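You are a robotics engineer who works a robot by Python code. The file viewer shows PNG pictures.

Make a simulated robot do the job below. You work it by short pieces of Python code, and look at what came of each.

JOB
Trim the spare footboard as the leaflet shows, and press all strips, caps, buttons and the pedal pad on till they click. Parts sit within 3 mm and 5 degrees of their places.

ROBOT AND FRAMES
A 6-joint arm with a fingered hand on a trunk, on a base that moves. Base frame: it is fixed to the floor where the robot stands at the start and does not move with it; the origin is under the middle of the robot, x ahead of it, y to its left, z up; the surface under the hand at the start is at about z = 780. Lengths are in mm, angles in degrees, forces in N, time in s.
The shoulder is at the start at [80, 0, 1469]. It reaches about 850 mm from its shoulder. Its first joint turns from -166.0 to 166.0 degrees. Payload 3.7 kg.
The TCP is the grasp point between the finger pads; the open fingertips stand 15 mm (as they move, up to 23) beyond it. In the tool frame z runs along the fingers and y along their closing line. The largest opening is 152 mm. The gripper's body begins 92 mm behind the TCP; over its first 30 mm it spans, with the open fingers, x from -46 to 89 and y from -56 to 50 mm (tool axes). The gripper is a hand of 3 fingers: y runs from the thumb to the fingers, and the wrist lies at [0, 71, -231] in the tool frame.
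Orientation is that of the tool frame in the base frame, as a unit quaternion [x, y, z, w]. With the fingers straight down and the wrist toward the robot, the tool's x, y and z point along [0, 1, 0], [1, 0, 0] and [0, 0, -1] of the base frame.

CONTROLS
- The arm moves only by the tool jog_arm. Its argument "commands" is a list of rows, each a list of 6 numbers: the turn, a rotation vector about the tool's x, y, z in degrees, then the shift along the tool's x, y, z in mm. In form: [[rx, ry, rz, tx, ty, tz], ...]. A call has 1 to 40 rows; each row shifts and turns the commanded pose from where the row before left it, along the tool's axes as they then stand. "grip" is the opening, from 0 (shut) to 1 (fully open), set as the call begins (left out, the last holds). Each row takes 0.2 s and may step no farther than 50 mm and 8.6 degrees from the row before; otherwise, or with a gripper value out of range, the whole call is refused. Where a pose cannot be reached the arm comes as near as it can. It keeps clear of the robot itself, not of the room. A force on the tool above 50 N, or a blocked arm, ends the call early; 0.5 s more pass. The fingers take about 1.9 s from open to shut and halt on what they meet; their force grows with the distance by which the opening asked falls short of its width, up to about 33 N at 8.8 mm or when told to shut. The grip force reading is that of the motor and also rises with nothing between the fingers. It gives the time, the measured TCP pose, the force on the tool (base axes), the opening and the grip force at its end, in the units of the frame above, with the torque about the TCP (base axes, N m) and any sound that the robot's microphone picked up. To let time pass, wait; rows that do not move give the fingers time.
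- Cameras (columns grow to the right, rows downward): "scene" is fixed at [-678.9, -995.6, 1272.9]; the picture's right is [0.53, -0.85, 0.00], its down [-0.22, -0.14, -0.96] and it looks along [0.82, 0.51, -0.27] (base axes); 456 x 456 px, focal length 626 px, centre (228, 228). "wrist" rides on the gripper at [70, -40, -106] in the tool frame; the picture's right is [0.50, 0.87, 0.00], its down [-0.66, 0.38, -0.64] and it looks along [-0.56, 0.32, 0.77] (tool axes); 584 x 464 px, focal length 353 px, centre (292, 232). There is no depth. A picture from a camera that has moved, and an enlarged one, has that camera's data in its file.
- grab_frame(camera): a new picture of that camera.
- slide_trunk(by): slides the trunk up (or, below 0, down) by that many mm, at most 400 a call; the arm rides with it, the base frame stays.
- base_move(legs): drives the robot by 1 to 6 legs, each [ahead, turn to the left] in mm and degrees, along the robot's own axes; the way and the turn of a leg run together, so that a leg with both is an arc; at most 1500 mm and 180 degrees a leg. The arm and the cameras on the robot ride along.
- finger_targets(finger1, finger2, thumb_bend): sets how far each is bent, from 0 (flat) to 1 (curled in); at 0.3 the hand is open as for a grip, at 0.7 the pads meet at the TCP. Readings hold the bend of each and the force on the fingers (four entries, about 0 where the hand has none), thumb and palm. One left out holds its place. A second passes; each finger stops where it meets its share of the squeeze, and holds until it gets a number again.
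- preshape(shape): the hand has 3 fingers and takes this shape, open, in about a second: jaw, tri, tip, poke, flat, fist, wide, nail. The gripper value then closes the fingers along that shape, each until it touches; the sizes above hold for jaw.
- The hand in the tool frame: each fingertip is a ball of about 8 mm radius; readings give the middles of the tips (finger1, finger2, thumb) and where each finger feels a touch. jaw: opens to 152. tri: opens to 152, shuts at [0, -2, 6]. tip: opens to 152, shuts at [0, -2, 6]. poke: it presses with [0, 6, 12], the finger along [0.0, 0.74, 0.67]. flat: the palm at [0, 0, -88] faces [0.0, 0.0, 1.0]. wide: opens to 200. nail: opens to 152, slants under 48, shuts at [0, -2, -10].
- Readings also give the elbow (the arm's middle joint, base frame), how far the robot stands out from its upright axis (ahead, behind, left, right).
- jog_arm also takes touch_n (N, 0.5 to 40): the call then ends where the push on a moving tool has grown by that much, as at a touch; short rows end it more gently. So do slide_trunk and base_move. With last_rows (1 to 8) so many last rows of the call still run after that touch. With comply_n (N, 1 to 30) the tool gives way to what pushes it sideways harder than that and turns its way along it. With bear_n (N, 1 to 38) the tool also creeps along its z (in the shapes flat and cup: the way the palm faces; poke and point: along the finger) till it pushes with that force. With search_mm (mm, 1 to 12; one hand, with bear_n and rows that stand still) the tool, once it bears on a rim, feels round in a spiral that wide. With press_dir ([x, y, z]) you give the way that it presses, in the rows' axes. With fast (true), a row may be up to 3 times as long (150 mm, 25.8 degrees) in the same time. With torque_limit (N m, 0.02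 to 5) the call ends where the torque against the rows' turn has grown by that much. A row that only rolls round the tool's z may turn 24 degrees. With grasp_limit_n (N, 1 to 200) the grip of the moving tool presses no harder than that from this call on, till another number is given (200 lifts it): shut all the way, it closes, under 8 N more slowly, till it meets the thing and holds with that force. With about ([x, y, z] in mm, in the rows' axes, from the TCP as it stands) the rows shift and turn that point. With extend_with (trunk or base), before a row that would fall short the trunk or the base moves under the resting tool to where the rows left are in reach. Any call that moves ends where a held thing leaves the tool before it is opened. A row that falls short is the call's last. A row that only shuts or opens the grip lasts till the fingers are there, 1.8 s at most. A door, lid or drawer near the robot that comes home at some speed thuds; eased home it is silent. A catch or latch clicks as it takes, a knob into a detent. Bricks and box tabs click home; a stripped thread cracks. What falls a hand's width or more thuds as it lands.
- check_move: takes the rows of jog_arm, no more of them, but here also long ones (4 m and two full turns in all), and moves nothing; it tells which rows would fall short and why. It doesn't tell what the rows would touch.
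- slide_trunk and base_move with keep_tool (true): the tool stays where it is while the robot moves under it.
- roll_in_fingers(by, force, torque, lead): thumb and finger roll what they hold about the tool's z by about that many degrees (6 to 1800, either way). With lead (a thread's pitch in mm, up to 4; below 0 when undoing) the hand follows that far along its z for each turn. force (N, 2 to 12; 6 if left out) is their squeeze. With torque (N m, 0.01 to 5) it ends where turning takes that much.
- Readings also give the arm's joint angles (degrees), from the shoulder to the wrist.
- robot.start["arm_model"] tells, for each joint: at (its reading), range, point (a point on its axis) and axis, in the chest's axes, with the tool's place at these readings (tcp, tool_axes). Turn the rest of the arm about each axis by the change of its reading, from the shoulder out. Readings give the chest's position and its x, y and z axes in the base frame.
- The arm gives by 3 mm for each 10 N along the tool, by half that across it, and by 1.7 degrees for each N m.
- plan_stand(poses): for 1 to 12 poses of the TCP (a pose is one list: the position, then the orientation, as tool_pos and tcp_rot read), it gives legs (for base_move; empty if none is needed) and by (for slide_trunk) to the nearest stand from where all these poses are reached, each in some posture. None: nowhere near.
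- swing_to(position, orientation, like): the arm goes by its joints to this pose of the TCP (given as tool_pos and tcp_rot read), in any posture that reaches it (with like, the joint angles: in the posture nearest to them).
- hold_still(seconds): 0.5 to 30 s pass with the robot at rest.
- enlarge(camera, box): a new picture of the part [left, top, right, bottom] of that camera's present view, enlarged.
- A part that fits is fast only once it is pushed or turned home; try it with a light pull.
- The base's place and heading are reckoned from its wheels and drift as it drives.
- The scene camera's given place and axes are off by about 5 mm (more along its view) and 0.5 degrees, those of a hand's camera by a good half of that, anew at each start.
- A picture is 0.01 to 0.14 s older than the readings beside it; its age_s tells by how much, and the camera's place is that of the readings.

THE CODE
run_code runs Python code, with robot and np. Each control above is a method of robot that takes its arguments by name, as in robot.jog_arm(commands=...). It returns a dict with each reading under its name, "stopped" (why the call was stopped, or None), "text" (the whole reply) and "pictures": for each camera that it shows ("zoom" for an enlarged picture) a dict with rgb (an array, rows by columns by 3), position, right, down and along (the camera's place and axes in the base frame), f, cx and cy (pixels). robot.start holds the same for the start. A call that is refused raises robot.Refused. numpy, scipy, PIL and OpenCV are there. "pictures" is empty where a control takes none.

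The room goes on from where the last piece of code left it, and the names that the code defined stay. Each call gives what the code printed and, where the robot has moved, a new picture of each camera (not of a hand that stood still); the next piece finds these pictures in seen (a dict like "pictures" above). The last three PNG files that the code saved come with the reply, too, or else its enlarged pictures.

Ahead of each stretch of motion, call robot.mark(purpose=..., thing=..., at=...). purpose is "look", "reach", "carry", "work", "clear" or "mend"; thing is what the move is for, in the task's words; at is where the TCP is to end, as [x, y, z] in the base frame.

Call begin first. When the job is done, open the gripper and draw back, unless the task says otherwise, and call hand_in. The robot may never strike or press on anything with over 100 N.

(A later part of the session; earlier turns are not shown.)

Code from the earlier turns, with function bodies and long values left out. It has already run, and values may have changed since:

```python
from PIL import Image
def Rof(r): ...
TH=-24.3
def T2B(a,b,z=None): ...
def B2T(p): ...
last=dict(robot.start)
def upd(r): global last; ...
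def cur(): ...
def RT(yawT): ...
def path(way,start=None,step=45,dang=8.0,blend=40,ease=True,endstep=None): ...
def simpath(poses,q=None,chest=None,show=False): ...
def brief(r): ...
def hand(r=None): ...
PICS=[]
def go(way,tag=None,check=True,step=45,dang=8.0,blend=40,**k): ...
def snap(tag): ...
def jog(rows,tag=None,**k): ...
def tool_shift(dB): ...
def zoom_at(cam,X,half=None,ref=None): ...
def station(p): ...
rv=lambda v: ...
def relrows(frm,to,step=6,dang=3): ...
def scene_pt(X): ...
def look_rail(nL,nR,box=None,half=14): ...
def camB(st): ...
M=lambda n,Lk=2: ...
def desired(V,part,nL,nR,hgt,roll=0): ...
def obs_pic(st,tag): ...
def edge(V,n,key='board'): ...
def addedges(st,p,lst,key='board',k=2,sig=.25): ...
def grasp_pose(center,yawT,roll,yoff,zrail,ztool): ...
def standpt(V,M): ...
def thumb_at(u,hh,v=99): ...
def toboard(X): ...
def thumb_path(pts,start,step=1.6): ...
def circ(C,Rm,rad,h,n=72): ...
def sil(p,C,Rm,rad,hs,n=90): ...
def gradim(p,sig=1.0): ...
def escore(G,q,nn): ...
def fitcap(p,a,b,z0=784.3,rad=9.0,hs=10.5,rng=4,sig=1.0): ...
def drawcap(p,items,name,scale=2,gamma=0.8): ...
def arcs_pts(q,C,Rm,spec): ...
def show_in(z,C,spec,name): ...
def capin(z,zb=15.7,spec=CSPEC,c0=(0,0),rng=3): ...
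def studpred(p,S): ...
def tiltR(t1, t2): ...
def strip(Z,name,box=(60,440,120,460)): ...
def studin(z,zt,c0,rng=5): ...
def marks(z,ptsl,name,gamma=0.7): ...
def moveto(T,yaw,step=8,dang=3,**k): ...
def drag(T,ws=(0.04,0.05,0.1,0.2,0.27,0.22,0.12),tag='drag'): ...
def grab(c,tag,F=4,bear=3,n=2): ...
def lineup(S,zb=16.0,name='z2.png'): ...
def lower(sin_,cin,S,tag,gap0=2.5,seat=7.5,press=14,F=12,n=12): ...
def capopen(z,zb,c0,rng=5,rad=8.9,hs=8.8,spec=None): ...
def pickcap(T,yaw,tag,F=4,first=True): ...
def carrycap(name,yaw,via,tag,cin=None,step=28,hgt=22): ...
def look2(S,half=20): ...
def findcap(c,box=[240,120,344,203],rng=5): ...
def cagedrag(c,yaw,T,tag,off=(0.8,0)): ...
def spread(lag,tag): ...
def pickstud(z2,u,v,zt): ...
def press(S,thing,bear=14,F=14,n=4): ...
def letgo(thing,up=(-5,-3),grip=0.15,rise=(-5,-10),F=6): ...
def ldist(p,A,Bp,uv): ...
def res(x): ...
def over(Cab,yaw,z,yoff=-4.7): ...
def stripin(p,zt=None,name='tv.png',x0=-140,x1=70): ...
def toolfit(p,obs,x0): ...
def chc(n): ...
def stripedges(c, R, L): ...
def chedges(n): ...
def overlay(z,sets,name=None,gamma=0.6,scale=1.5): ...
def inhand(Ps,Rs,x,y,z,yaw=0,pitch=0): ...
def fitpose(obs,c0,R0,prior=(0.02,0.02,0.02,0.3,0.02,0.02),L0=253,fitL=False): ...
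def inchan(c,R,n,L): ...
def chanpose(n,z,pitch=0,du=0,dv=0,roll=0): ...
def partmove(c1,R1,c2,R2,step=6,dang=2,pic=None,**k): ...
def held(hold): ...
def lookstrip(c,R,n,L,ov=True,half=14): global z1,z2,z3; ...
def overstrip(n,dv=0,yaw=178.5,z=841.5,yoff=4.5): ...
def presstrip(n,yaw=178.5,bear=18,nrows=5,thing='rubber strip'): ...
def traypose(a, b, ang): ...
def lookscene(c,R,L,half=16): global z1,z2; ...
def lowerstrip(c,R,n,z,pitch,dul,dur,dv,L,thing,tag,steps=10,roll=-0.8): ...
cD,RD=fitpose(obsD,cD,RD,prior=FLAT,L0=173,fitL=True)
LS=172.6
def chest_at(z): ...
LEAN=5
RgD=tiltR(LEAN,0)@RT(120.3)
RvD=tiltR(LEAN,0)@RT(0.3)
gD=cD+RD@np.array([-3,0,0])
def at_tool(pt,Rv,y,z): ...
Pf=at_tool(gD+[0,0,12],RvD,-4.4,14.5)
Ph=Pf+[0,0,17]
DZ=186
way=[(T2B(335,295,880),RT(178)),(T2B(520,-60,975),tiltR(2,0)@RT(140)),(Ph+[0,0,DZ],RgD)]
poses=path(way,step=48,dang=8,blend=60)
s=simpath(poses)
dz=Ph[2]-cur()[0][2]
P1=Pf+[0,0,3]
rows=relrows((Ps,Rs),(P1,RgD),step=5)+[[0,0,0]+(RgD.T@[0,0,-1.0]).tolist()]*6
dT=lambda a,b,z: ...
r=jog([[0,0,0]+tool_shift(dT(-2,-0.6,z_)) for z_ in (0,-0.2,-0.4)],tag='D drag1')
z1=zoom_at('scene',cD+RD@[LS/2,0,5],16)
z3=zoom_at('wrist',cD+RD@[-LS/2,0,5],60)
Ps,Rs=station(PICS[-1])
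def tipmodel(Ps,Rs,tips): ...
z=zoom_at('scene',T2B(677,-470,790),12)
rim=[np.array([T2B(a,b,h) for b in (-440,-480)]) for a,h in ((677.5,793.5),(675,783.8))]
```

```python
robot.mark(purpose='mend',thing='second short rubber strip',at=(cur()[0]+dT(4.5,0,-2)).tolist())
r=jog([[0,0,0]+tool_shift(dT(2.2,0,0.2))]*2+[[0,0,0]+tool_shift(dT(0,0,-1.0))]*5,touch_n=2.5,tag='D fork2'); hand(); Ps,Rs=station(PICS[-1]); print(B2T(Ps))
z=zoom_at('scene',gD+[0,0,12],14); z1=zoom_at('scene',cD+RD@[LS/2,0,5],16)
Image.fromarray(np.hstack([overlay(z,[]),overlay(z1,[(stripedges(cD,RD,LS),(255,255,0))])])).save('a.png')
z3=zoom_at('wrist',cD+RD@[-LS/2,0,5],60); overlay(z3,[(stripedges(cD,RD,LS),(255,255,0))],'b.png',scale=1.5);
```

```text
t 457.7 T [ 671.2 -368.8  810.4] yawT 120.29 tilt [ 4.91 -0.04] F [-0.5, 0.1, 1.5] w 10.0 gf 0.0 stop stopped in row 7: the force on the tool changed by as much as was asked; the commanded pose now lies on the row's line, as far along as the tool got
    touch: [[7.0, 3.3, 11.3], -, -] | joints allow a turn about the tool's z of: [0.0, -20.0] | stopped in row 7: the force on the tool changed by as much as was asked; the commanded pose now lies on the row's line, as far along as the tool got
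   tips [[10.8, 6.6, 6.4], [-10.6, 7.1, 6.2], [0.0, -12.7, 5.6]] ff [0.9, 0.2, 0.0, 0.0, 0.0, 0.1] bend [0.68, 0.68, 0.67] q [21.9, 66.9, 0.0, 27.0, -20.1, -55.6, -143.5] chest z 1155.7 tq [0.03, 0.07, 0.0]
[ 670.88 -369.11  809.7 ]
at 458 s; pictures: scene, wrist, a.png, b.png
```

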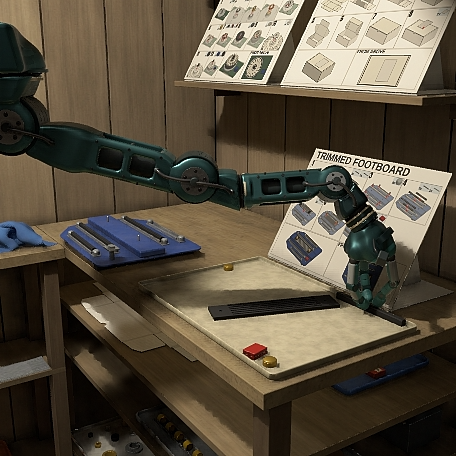

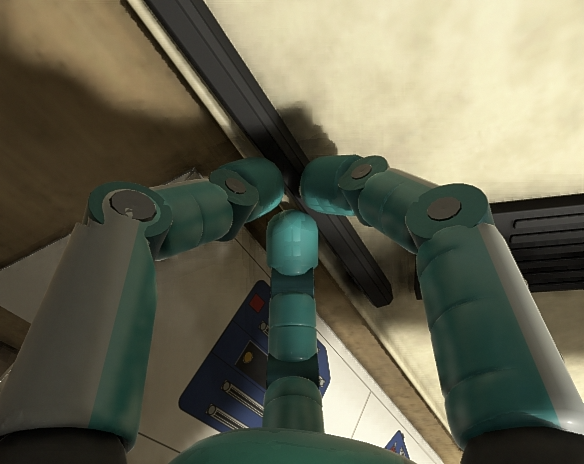

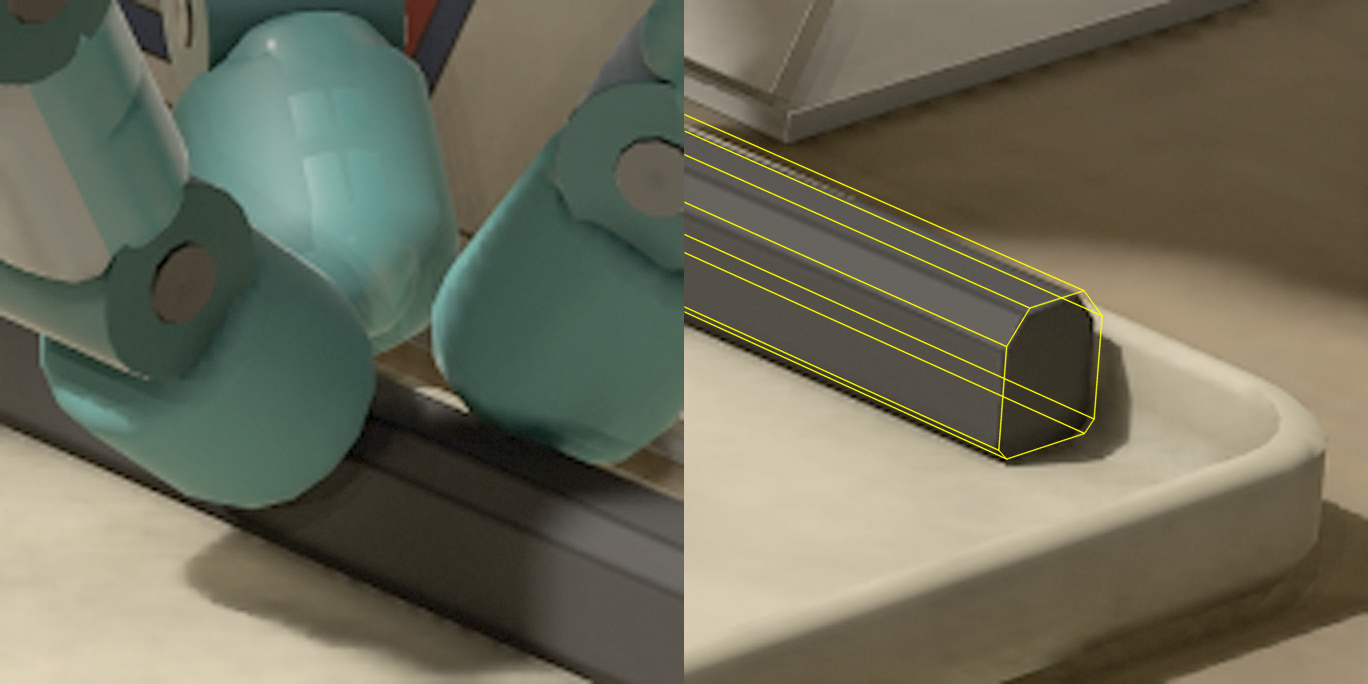

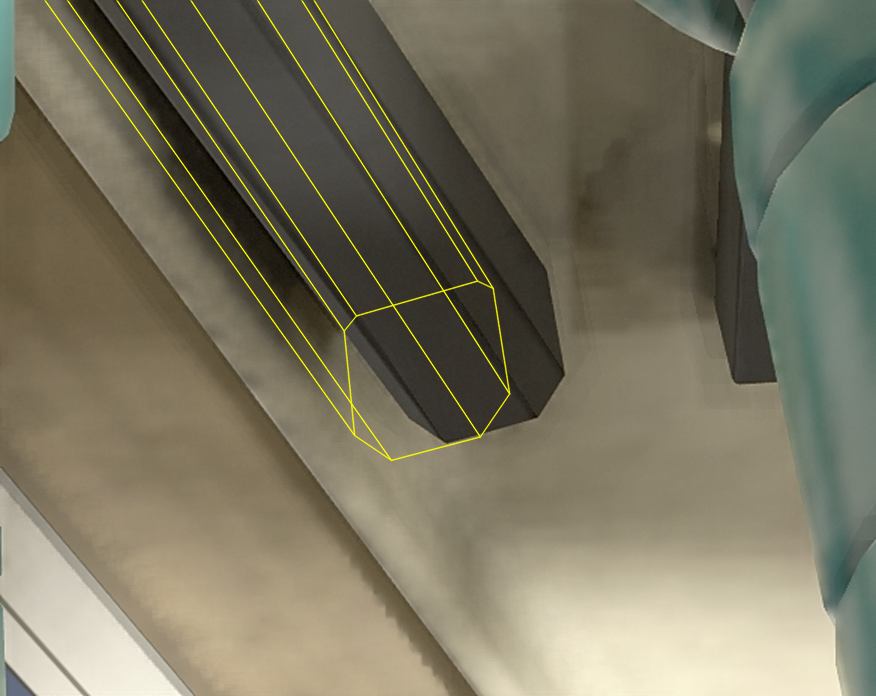

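```python
robot.mark(purpose='work',thing='second short rubber strip (slide it off the tray rim)',at=(cur()[0]+dT(-21,-9,0)).tolist())
r=jog([[0,0,0]+tool_shift(dT(-2.5,-1.0,z_)) for z_ in (-0.7,-0.7,-0.4,-0.2)],tag='D drag2'); hand(); print(B2T(station(PICS[-1])[0]))
c2,R2=traypose(657.5,-374,271.3)
z=zoom_at('scene',c2+[0,0,12],14); z1=zoom_at('scene',c2+R2@[LS/2,0,5],16)
Image.fromarray(np.hstack([overlay(z,[]),overlay(z1,[(stripedges(c2,R2,LS),(255,255,0))])])).save('a.png')
z3=zoom_at('wrist',c2+R2@[-LS/2,0,5],60); overlay(z3,[(stripedges(c2,R2,LS),(255,255,0))],'b.png',scale=1.5);
```

```text
t 459.0 T [ 663.5 -372.   807.1] yawT 120.28 tilt [ 5.07 -0.09] F [1.7, 0.3, 3.2] w 10.4 gf 0.0 stop None
    touch: [[7.2, 4.6, 11.3], [-8.6, 10.1, 15.4], [5.2, -12.4, 13.5]] | joints allow a turn about the tool's z of: [10.0, -20.0]
   tips [[11.6, 7.4, 6.3], [-12.2, 7.5, 6.3], [0.0, -12.7, 5.6]] ff [1.3, 1.4, 0.1, 0.0, 2.1, 0.0] bend [0.67, 0.67, 0.67] q [22.7, 63.4, 0.0, 34.4, -18.6, -58.9, -145.9] chest z 1155.7 tq [-0.01, 0.01, 0.03]
[ 662.5  -372.28  807.7 ]
at 459 s; pictures: scene, wrist, a.png, b.png
```

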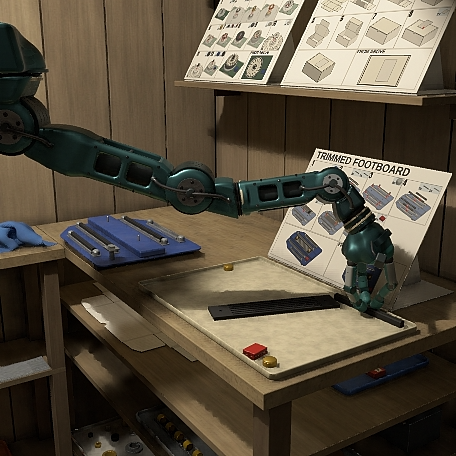

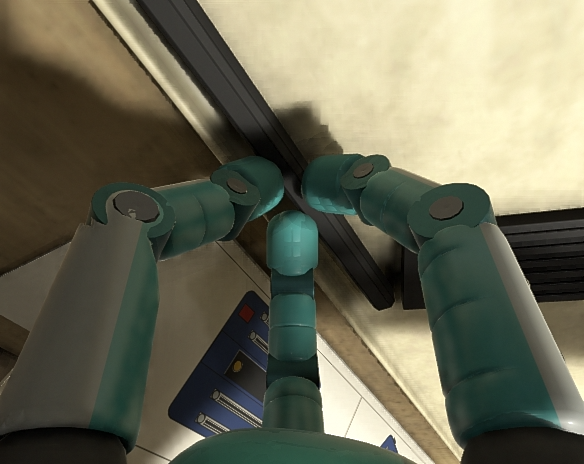

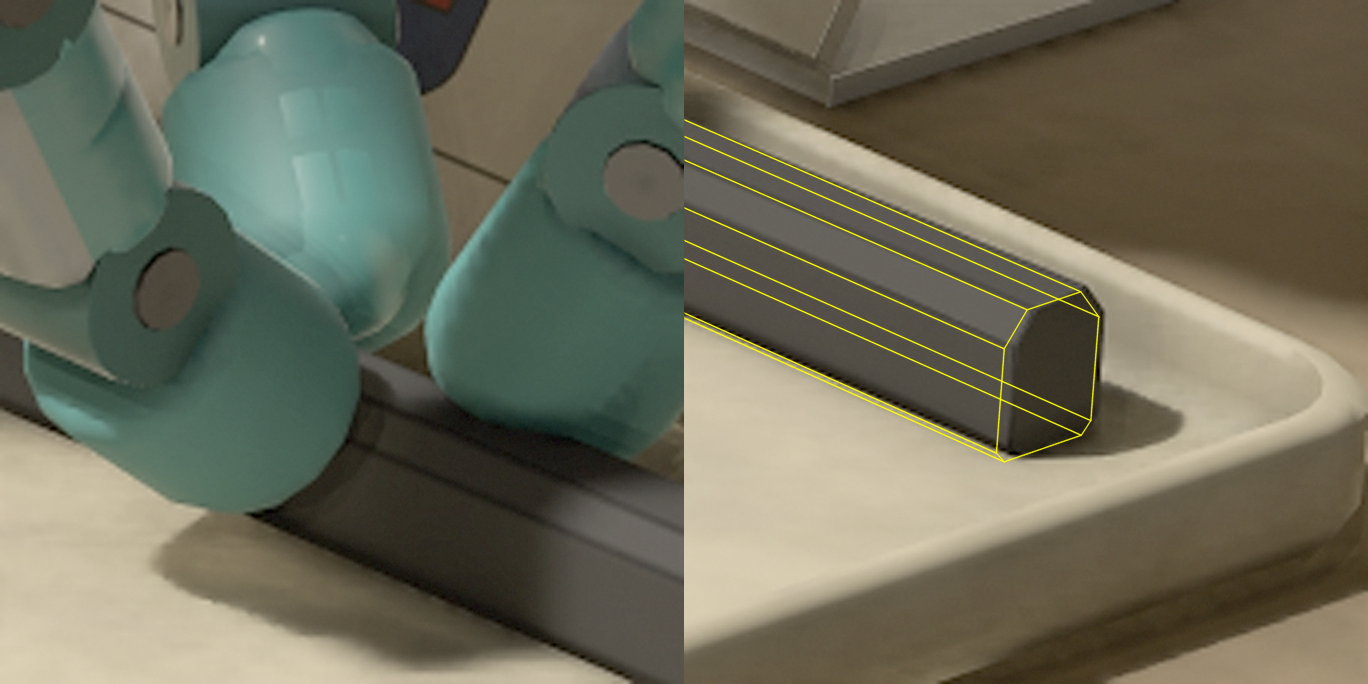

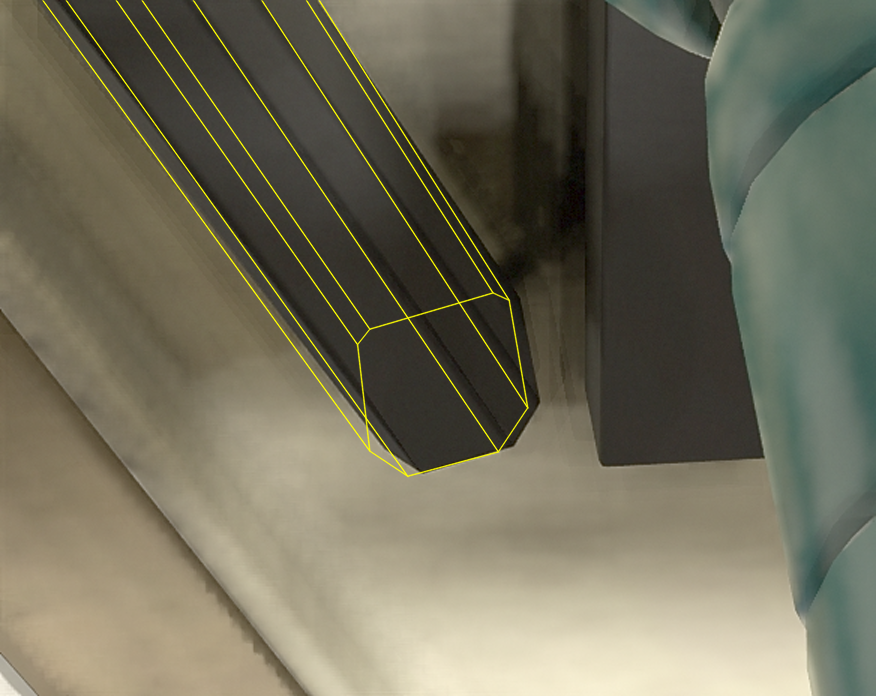

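```python
Ps,Rs=station(PICS[-1])
r=jog(relrows((Ps,Rs),(Ps+dT(-12,-8,0),rv([0,0,-3.2])@Rs),step=3),tag='D drag3'); hand(); print(B2T(station(PICS[-1])[0]))
c2,R2=traypose(645.7,-382,268.8)
z=zoom_at('scene',c2+[0,0,12],14); z2=zoom_at('scene',c2+R2@[LS/2,0,5],16)
Image.fromarray(np.hstack([overlay(z,[]),overlay(z2,[(stripedges(c2,R2,LS),(255,255,0))])])).save('a.png')
z3=zoom_at('wrist',c2+R2@[-LS/2,0,5],60); overlay(z3,[(stripedges(c2,R2,LS),(255,255,0))],'b.png',scale=1.5);
```

```text
t 460.6 T [ 649.1 -381.3  808.4] yawT 116.95 tilt [ 5.17 -0.18] F [1.9, 0.0, 3.7] w 9.8 gf 0.1 stop None
    touch: [[7.4, 4.1, 11.0], [-9.0, 9.8, 14.2], [4.5, -11.8, 12.0]] | joints allow a turn about the tool's z of: [20.0, -20.0]
   tips [[10.5, 7.0, 6.9], [-12.2, 7.5, 6.3], [0.0, -12.7, 5.6]] ff [3.2, 2.1, 0.0, 0.0, 1.7, 0.1] bend [0.67, 0.67, 0.67] q [23.7, 61.3, 0.0, 39.0, -19.4, -62.0, -144.5] chest z 1155.8 tq [0.0, -0.03, 0.01]
[ 649.   -380.82  808.18]
at 461 s; pictures: scene, wrist, a.png, b.png
```

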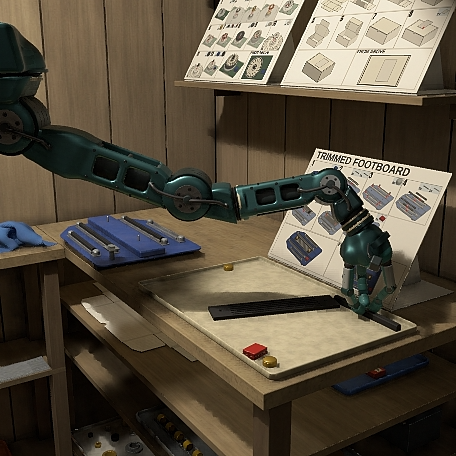

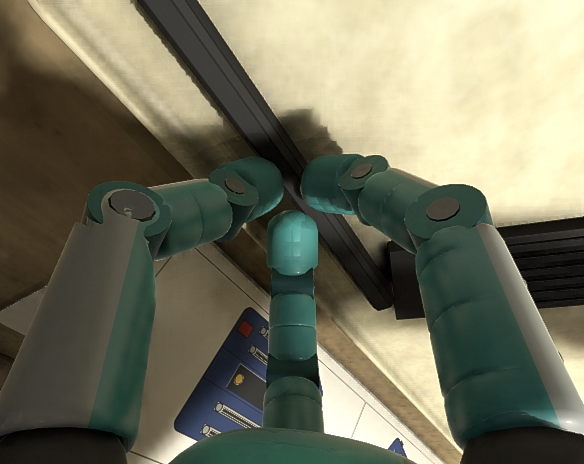

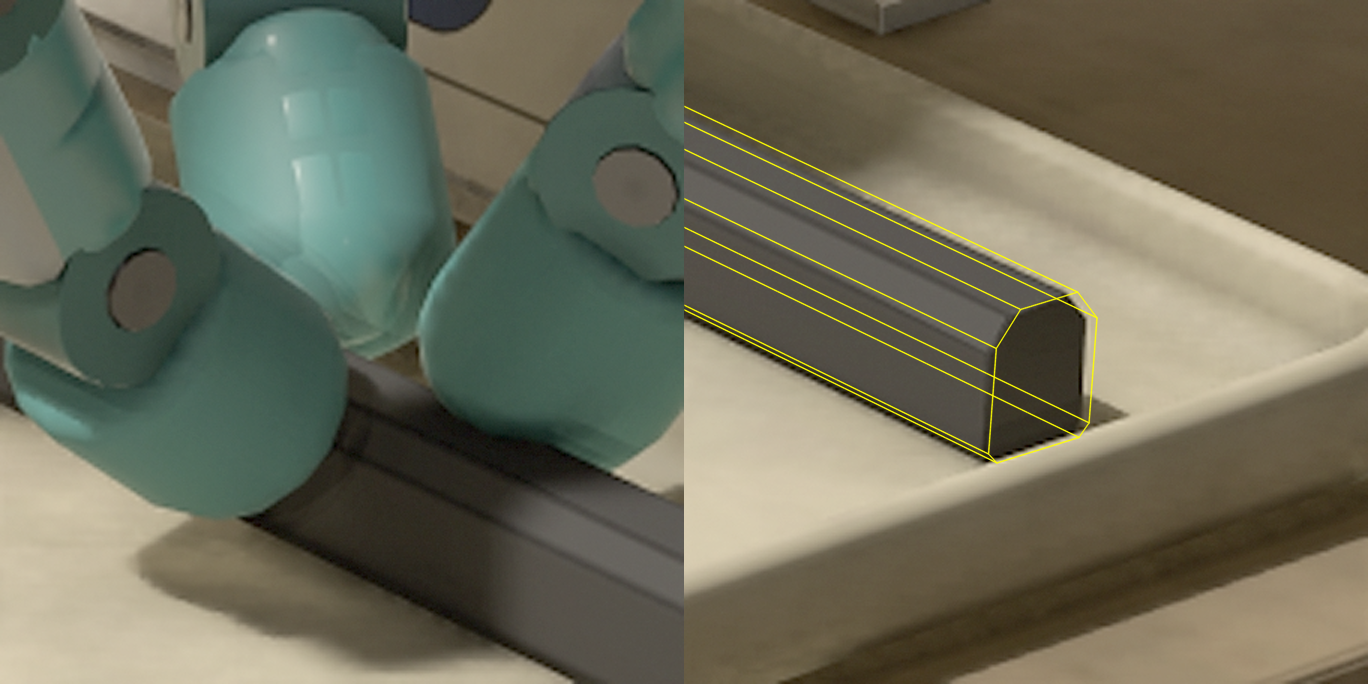

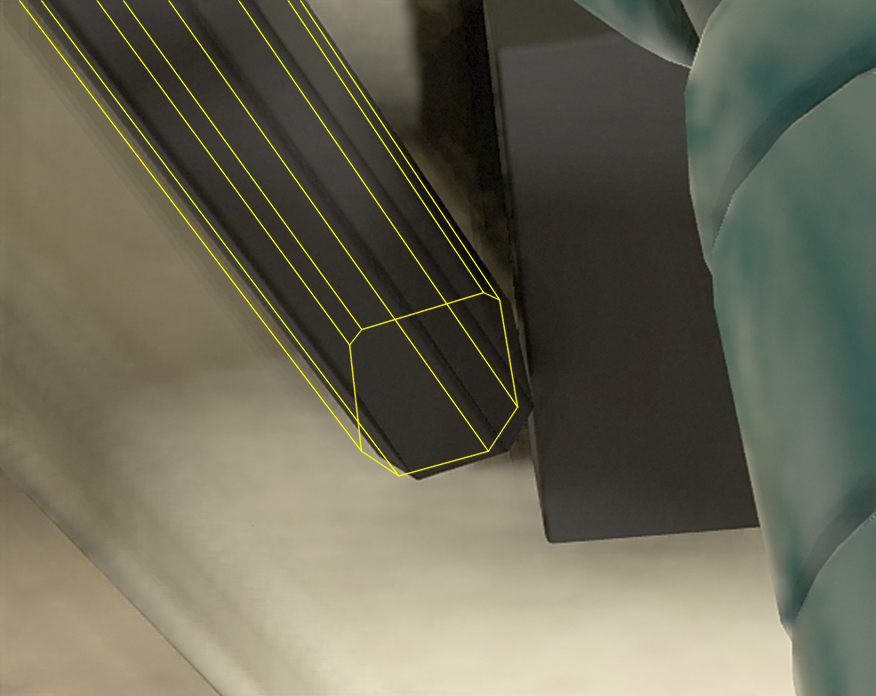

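```python
cD,RD=traypose(644.4,-381,268.8); gD=cD+RD@[-3,0,0]
for ln in (0,1,2):
    Rg=tiltR(ln,0)@RT(118.8); Rv=tiltR(ln,0)@RT(-1.2); P1=at_tool(gD,Rv,-4.9,17.0)
    print(ln,B2T(P1).round(1),simpath([(P1,Rg)]))
```

```text
0 [ 649.4 -378.1  800.8] {'err': np.float64(0.0), 'elbow_z': 1071, 'j6': -55, 'j7': 143, 'q': array([  22.75,   69.89,    0.  ,   19.12,  -22.96,  -55.21, -142.57])}
1 [ 649.1 -378.1  800.9] {'err': np.float64(0.0), 'elbow_z': 1050, 'j6': -58, 'j7': 144, 'q': array([  22.97,   66.3 ,    0.  ,   27.11,  -21.43,  -58.41, -144.4 ])}
2 [ 648.8 -378.1  801. ] {'err': np.float64(0.0), 'elbow_z': 1038, 'j6': -60, 'j7': 145, 'q': array([  23.19,   64.1 ,    0.  ,   31.88,  -20.43,  -59.95, -145.3 ])}
at 461 s; pictures: none, as the robot has not moved
```

```python
Rg=tiltR(1,0)@RT(118.8); Rv=tiltR(1,0)@RT(-1.2); P1=at_tool(gD,Rv,-4.9,17.0)
robot.mark(purpose='reach',thing='second short rubber strip',at=P1.tolist())
r=jog([[0,0,0]+tool_shift(dT(1.0,0,2.5))]*2)
r=jog([[0,0,0,0,0,0]],grip=0.175,grasp_limit_n=14,tag='D open'); hand()
Ps,Rs=station(PICS[-1]); mid=P1+[0,0,8]
r=jog(relrows((Ps,Rs),(mid,Rg),step=4,dang=2)+relrows((mid,Rg),(P1+[0,0,0.5],Rg),step=3),touch_n=3,tag='D down'); Ps,Rs=station(PICS[-1]); print(B2T(Ps),Rv.T@(gD-Ps))
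z=zoom_at('scene',cD+[0,0,10],18); z2=zoom_at('scene',cD+RD@[LS/2,0,5],16)
Image.fromarray(np.hstack([overlay(z,[]),overlay(z2,[(stripedges(cD,RD,LS),(255,255,0))])])).save('a.png')
overlay(PICS[-1],[(stripedges(cD,RD,LS),(255,255,0))],'c.png',scale=2);
```

```text
t 461.5 T [ 650.3 -382.   810.6] yawT 117.07 tilt [ 5.06 -0.23] F [-0.3, -0.5, 0.8] w 8.9 gf 0.0 stop None
    touch: [[6.6, 9.2, 15.1], -, -] | joints allow a turn about the tool's z of: [10.0, -20.0]
t 462.3 T [ 650.3 -379.8  812. ] yawT 117.07 tilt [ 5.17 -0.18] F [0.4, 0.5, -0.9] w 26.5 gf 0.1 stop None
    mean force: [-0.11, 0.06, 0.05] | joints allow a turn about the tool's z of: [10.0, -20.0]
   tips [[18.5, 11.5, 5.1], [-18.4, 9.8, 5.9], [0.2, -22.9, 6.2]] ff [0.0, 0.0, 0.0, 0.0, 0.0, 0.0] bend [0.63, 0.63, 0.63] q [23.6, 61.7, 0.0, 38.9, -19.4, -62.4, -144.6] chest z 1155.7 tq [-0.02, -0.02, 0.0]
t 463.9 T [ 649.5 -378.1  800.7] yawT 118.65 tilt [0.87 0.05] F [0.7, -0.3, 0.3] w 26.8 gf 0.1 stop None
    touch: [-, -, [7.8, -18.2, 6.0]] | joints allow a turn about the tool's z of: [0.0, -20.0]
[ 649.75 -378.45  800.76] [ 0.34 -5.59 16.87]
at 464 s; pictures: scene, wrist, a.png, c.png
```

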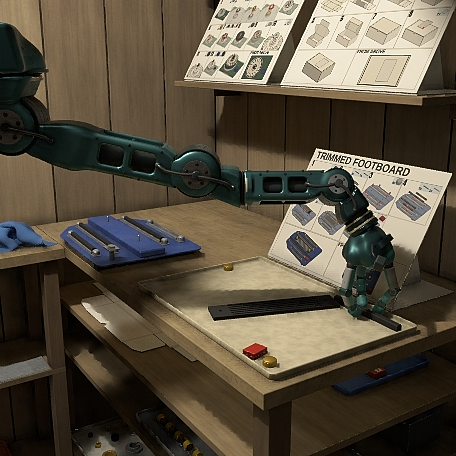

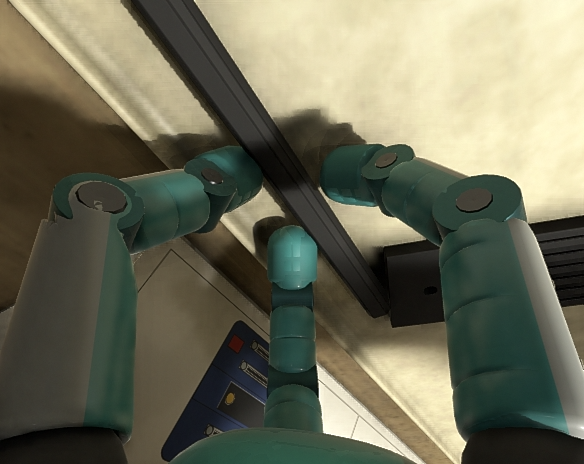

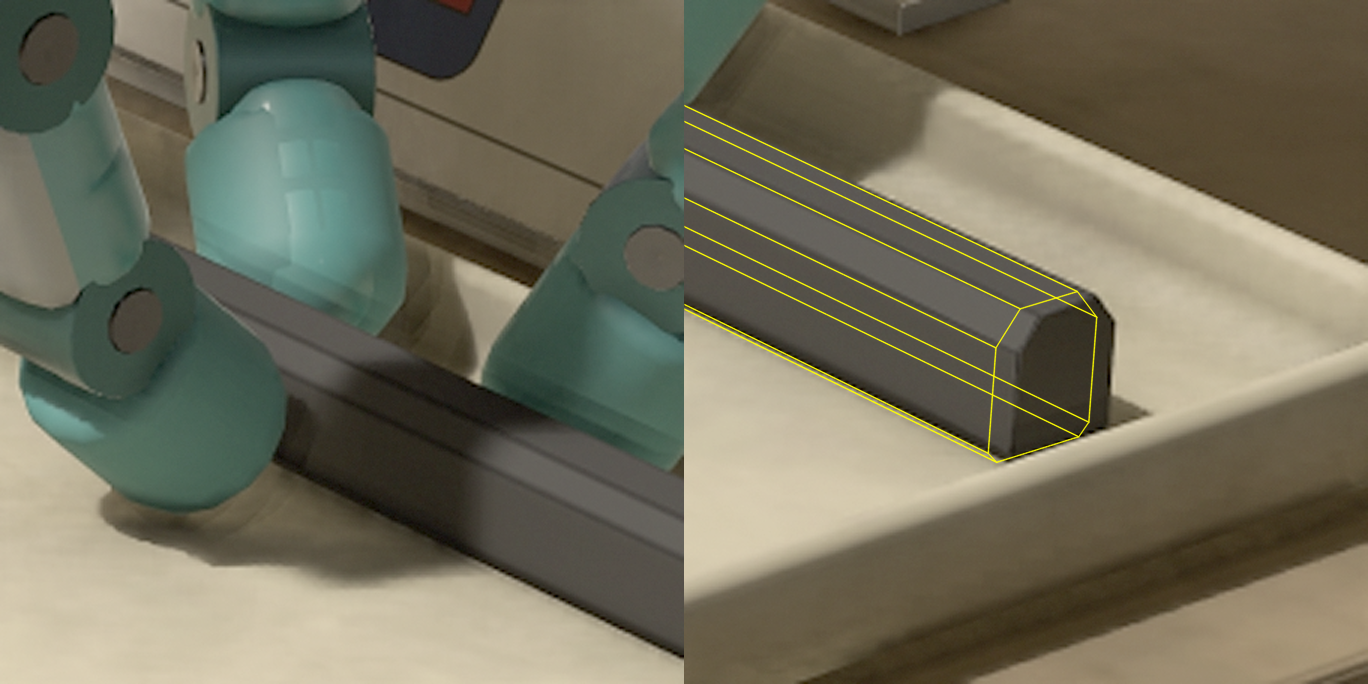

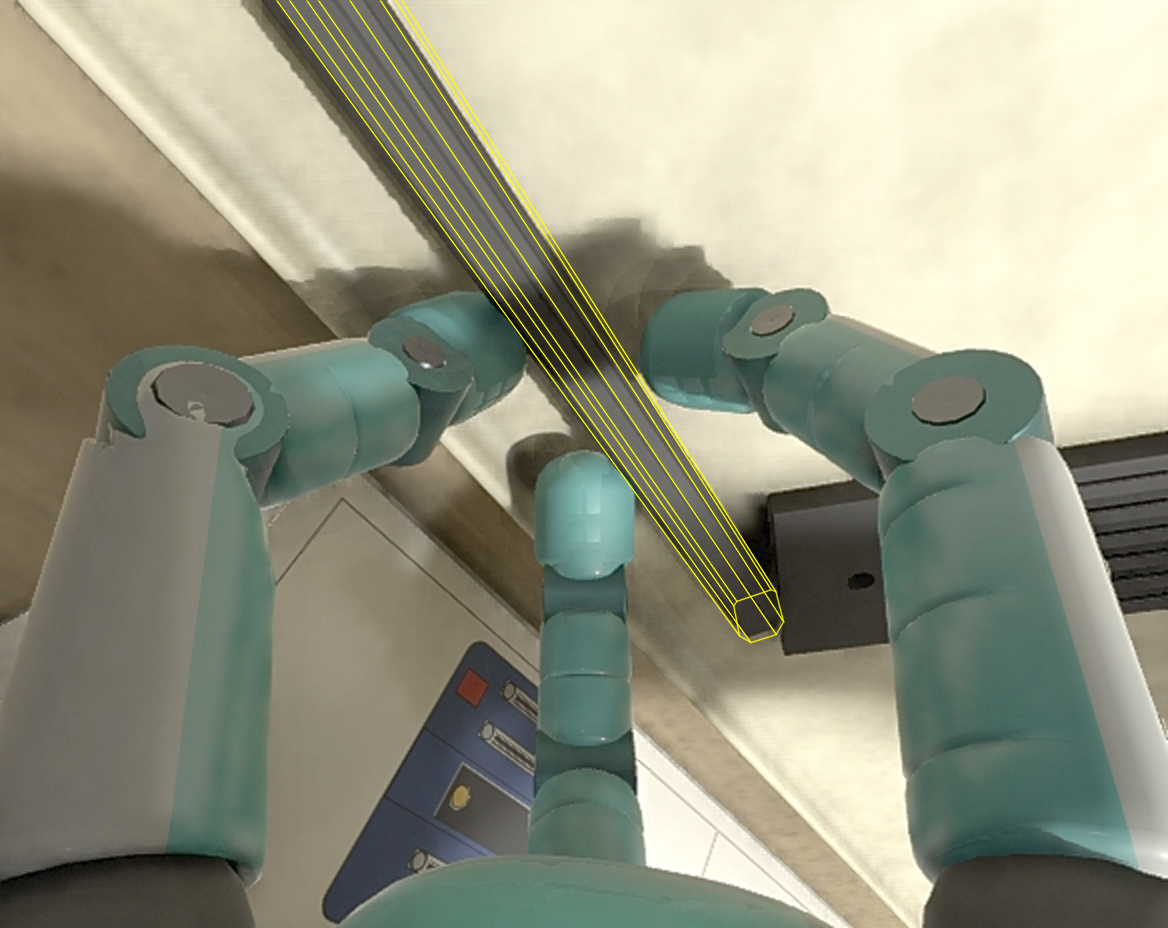

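```python
r=jog([[0,0,0,0,0,0]]*2,grip=0.085,grasp_limit_n=9,tag='D gripped'); hand()
robot.mark(purpose='carry',thing='second short rubber strip',at=(cur()[0]+[0,0,12]).tolist())
r=jog([[0,0,0]+tool_shift(dT(0.5,0,4)),[0,0,0]+tool_shift(dT(0,0,8))],tag='D lifted'); hand()
Ps,Rs=station(PICS[-1])
def inhandD(Ps,Rs,x,y,z):
    Rv=Rs@rv([0,0,120]); return Ps+Rv@np.array([x,y,z]), Rv@rv([0,0,180])@np.diag([1,-1,-1])
c,R=inhandD(Ps,Rs,-3,-3.5,16.0); print(B2T(c),np.degrees(np.arctan2(R[1,0],R[0,0]))-TH)
lookstrip(c,R,'FS',LS,half=16)
overlay(PICS[-1],[(stripedges(c,R,LS),(255,255,0))],'c.png',scale=2);
```

```text
t 464.9 T [ 649.4 -378.2  800.5] yawT 118.54 tilt [0.87 0.05] F [0.6, 0.0, 0.2] w 18.6 gf 5.9 stop None
    mean force: [0.0, -0.21, -0.06] | touch: [[10.5, 5.7, 4.6], [-7.2, 9.7, 4.4], [6.2, -10.6, 4.9]] | joints allow a turn about the tool's z of: [0.0, -20.0]
   tips [[14.7, 8.4, 6.3], [-11.6, 6.8, 4.7], [0.7, -15.4, 5.6]] ff [5.6, 3.2, 0.0, 0.1, 2.5, 0.0] bend [0.65, 0.68, 0.65] q [22.8, 69.0, 0.0, 21.1, -22.4, -55.7, -142.6] chest z 1155.7 tq [0.04, -0.01, -0.01]
t 465.8 T [ 651.1 -379.1  811.6] yawT 118.54 tilt [0.87 0.05] F [-0.8, -0.2, -0.2] w 18.8 gf 6.5 stop None
    touch: [[9.6, 6.6, 4.8], [-6.7, 10.3, 4.8], [5.7, -10.8, 4.8]] | joints allow a turn about the tool's z of: [0.0, -20.0]
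   tips [[14.7, 8.4, 6.3], [-12.4, 6.7, 4.1], [-0.5, -13.9, 5.3]] ff [5.8, 3.1, 0.0, 0.0, 2.7, 0.0] bend [0.65, 0.68, 0.65] q [22.8, 68.9, 0.0, 23.9, -21.8, -58.2, -143.8] chest z 1155.7 tq [0.0, -0.01, 0.03]
[ 647.64 -381.5   795.91] -91.41649659903877
at 466 s; pictures: scene, wrist, a.png, b.png, c.png
```

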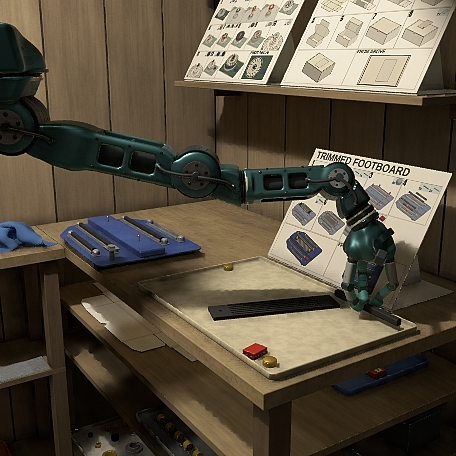

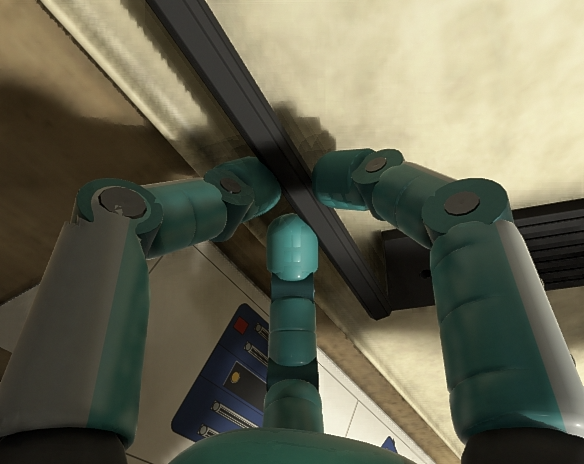

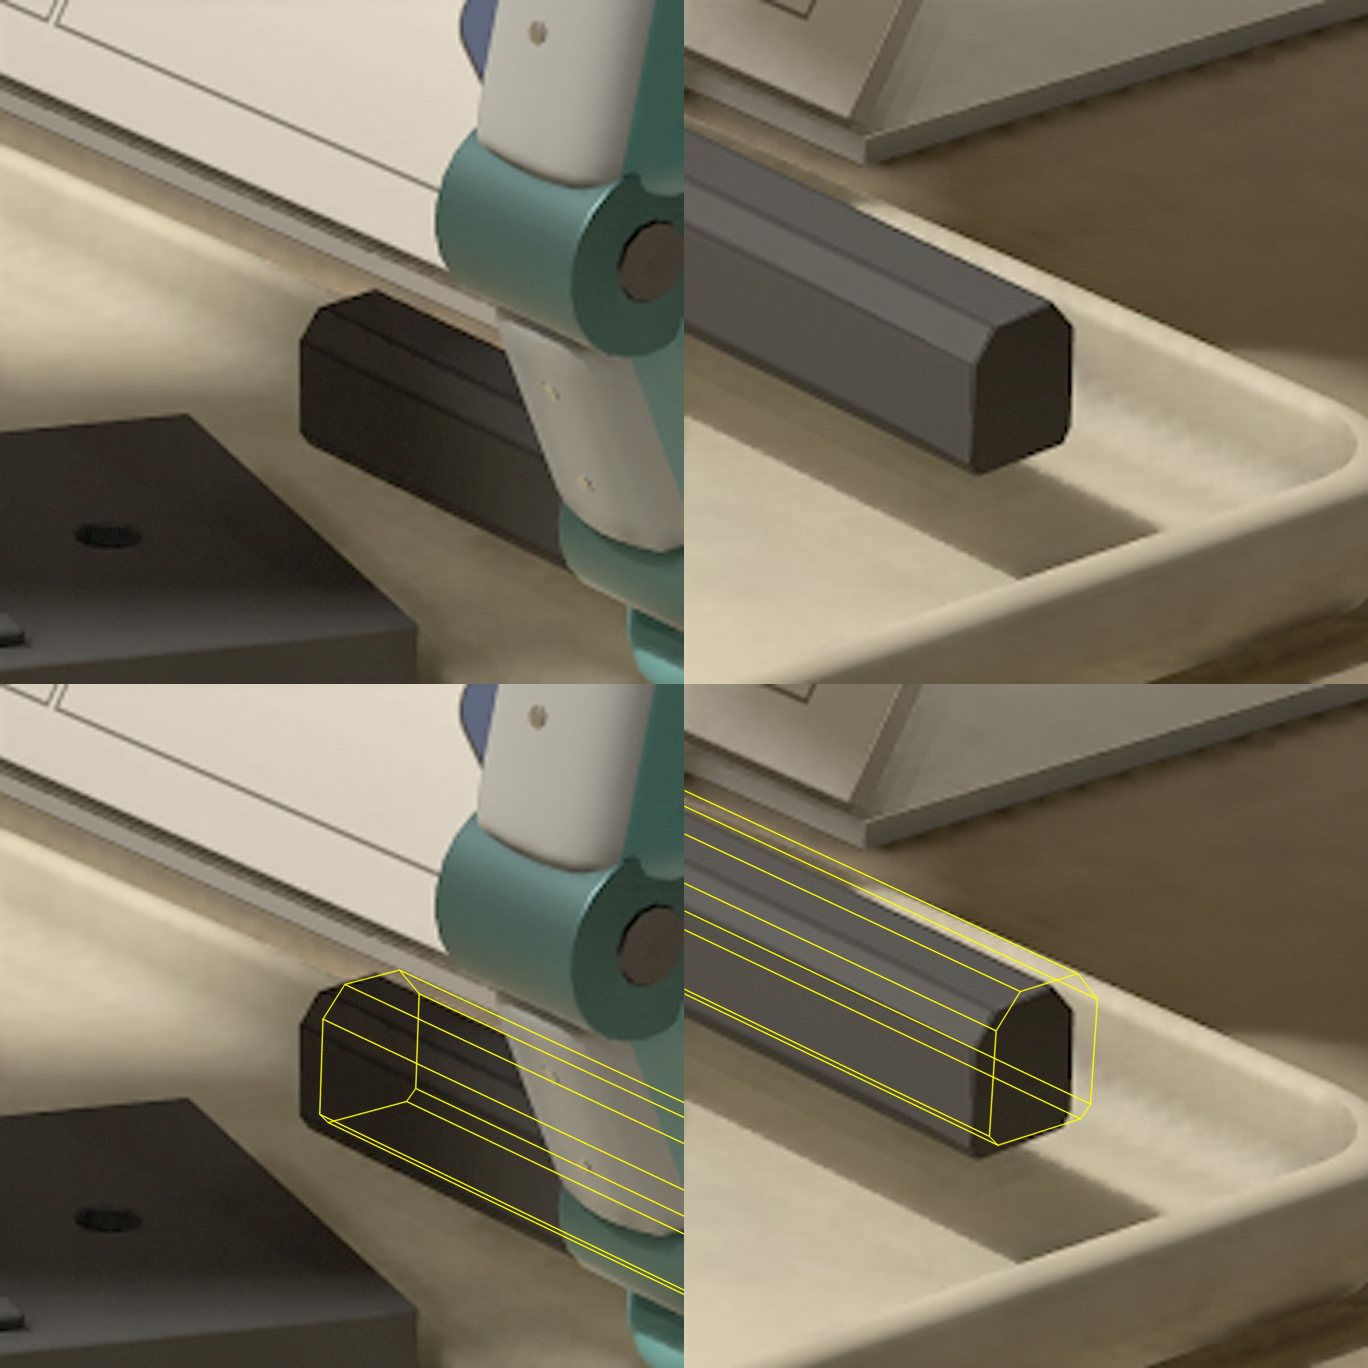

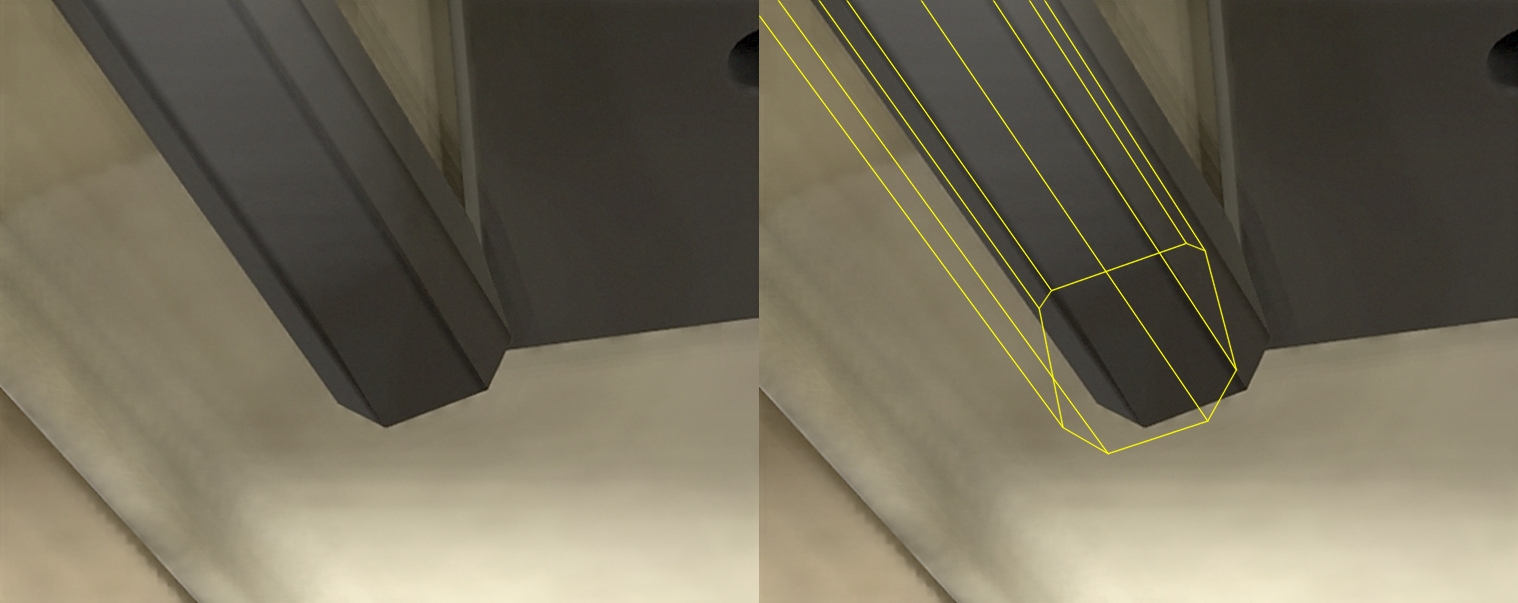

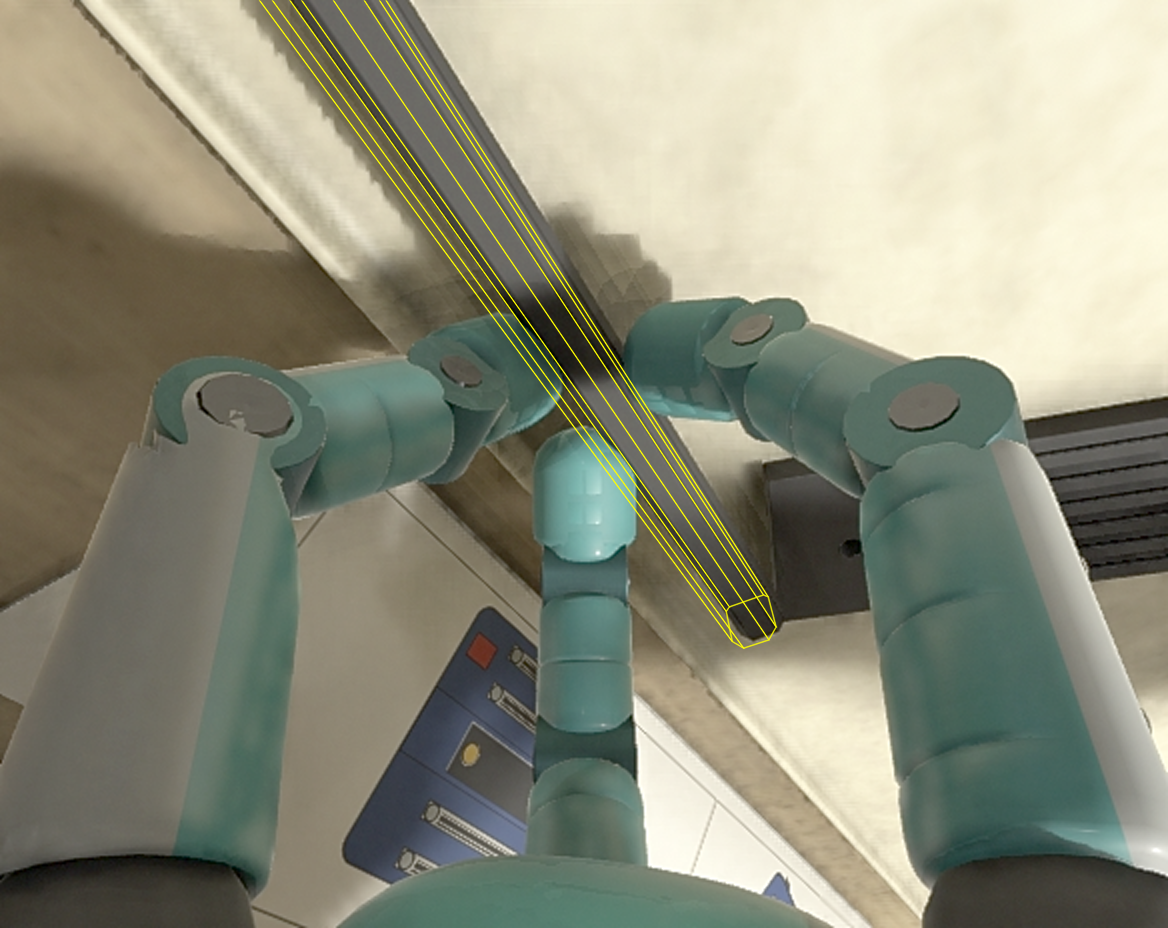

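```python
Rg=tiltR(2,0)@RT(118.5); Rv=tiltR(2,0)@RT(-1.5); Cg=chc('FS'); Cg[2]=829
Pg=Cg-Rv@np.array([-1.5,-5.3,16.5]); print(B2T(Pg))
robot.mark(purpose='carry',thing='second short rubber strip',at=Pg.tolist())
r=upd(robot.slide_trunk(by=90)); brief(r); hand()
way=[(T2B(575,150,880),Rg),(T2B(*B2T(Pg)[:2],864),Rg),(Pg,Rg)]
poses=path(way,step=28,dang=5,blend=36); s=simpath(poses); print(len(poses),s); assert s['err']<1
r=go(way,tag='D hover2',step=28,dang=5,blend=36); hand()
Ps,Rs=station(PICS[-1]); c,R=inhandD(Ps,Rs,-1.5,-5.3,16.5); inchan(c,R,'FS',LS)
lookstrip(c,R,'FS',LS,half=14)
overlay(PICS[-1],[(stripedges(c,R,LS),(255,255,0))],'c.png',scale=2);
```

```text
[558.52 299.18 845.68]
t 467.5 T [ 650.9 -379.7  901.5] yawT 118.54 tilt [0.87 0.05] F [0.0, 0.2, -0.4] w 18.8 gf 6.5 stop None
    touch: [[9.6, 5.6, 5.4], [-6.7, 9.0, 4.5], [5.6, -10.7, 5.5]]
   tips [[14.7, 8.4, 6.3], [-12.4, 6.7, 4.1], [-0.5, -13.9, 5.3]] ff [5.8, 3.1, 0.1, 0.0, 2.7, 0.0] bend [0.65, 0.68, 0.65] q [22.8, 68.7, 0.0, 24.3, -21.7, -58.4, -143.9] chest z 1245.2 tq [0.02, -0.01, 0.02]
27 {'err': np.float64(0.0), 'elbow_z': 985, 'j6': -112, 'j7': 146, 'q': array([ -50.71,   51.3 ,    0.  ,   49.86,  -42.  , -106.  ,  -85.94])}
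t 473.5 T [556.2 301.  845.4] yawT 118.53 tilt [ 1.84 -0.11] F [0.4, -0.5, -0.2] w 19.1 gf 5.8 stop None
    touch: [[10.0, 6.3, 5.7], [-5.5, 8.8, 6.1], [5.0, -9.5, 6.1]] | joints allow a turn about the tool's z of: [30.0, -80.0]
   tips [[15.9, 9.4, 6.5], [-10.5, 5.9, 2.7], [-0.7, -13.0, 4.1]] ff [5.6, 3.0, 0.0, 0.0, 2.3, 0.0] bend [0.65, 0.7, 0.66] q [-50.8, 51.5, 0.0, 49.5, -41.9, -106.1, -85.9] chest z 1245.2 tq [0.0, 0.01, -0.01]
left du -2.27 dv 1.74 z 827.83
mid du -2.26 dv 1.74 z 827.96
right du -2.24 dv 1.74 z 828.09
roll 1.8 pitch 0.08
at 473 s; pictures: scene, wrist, a.png, b.png, c.png
```

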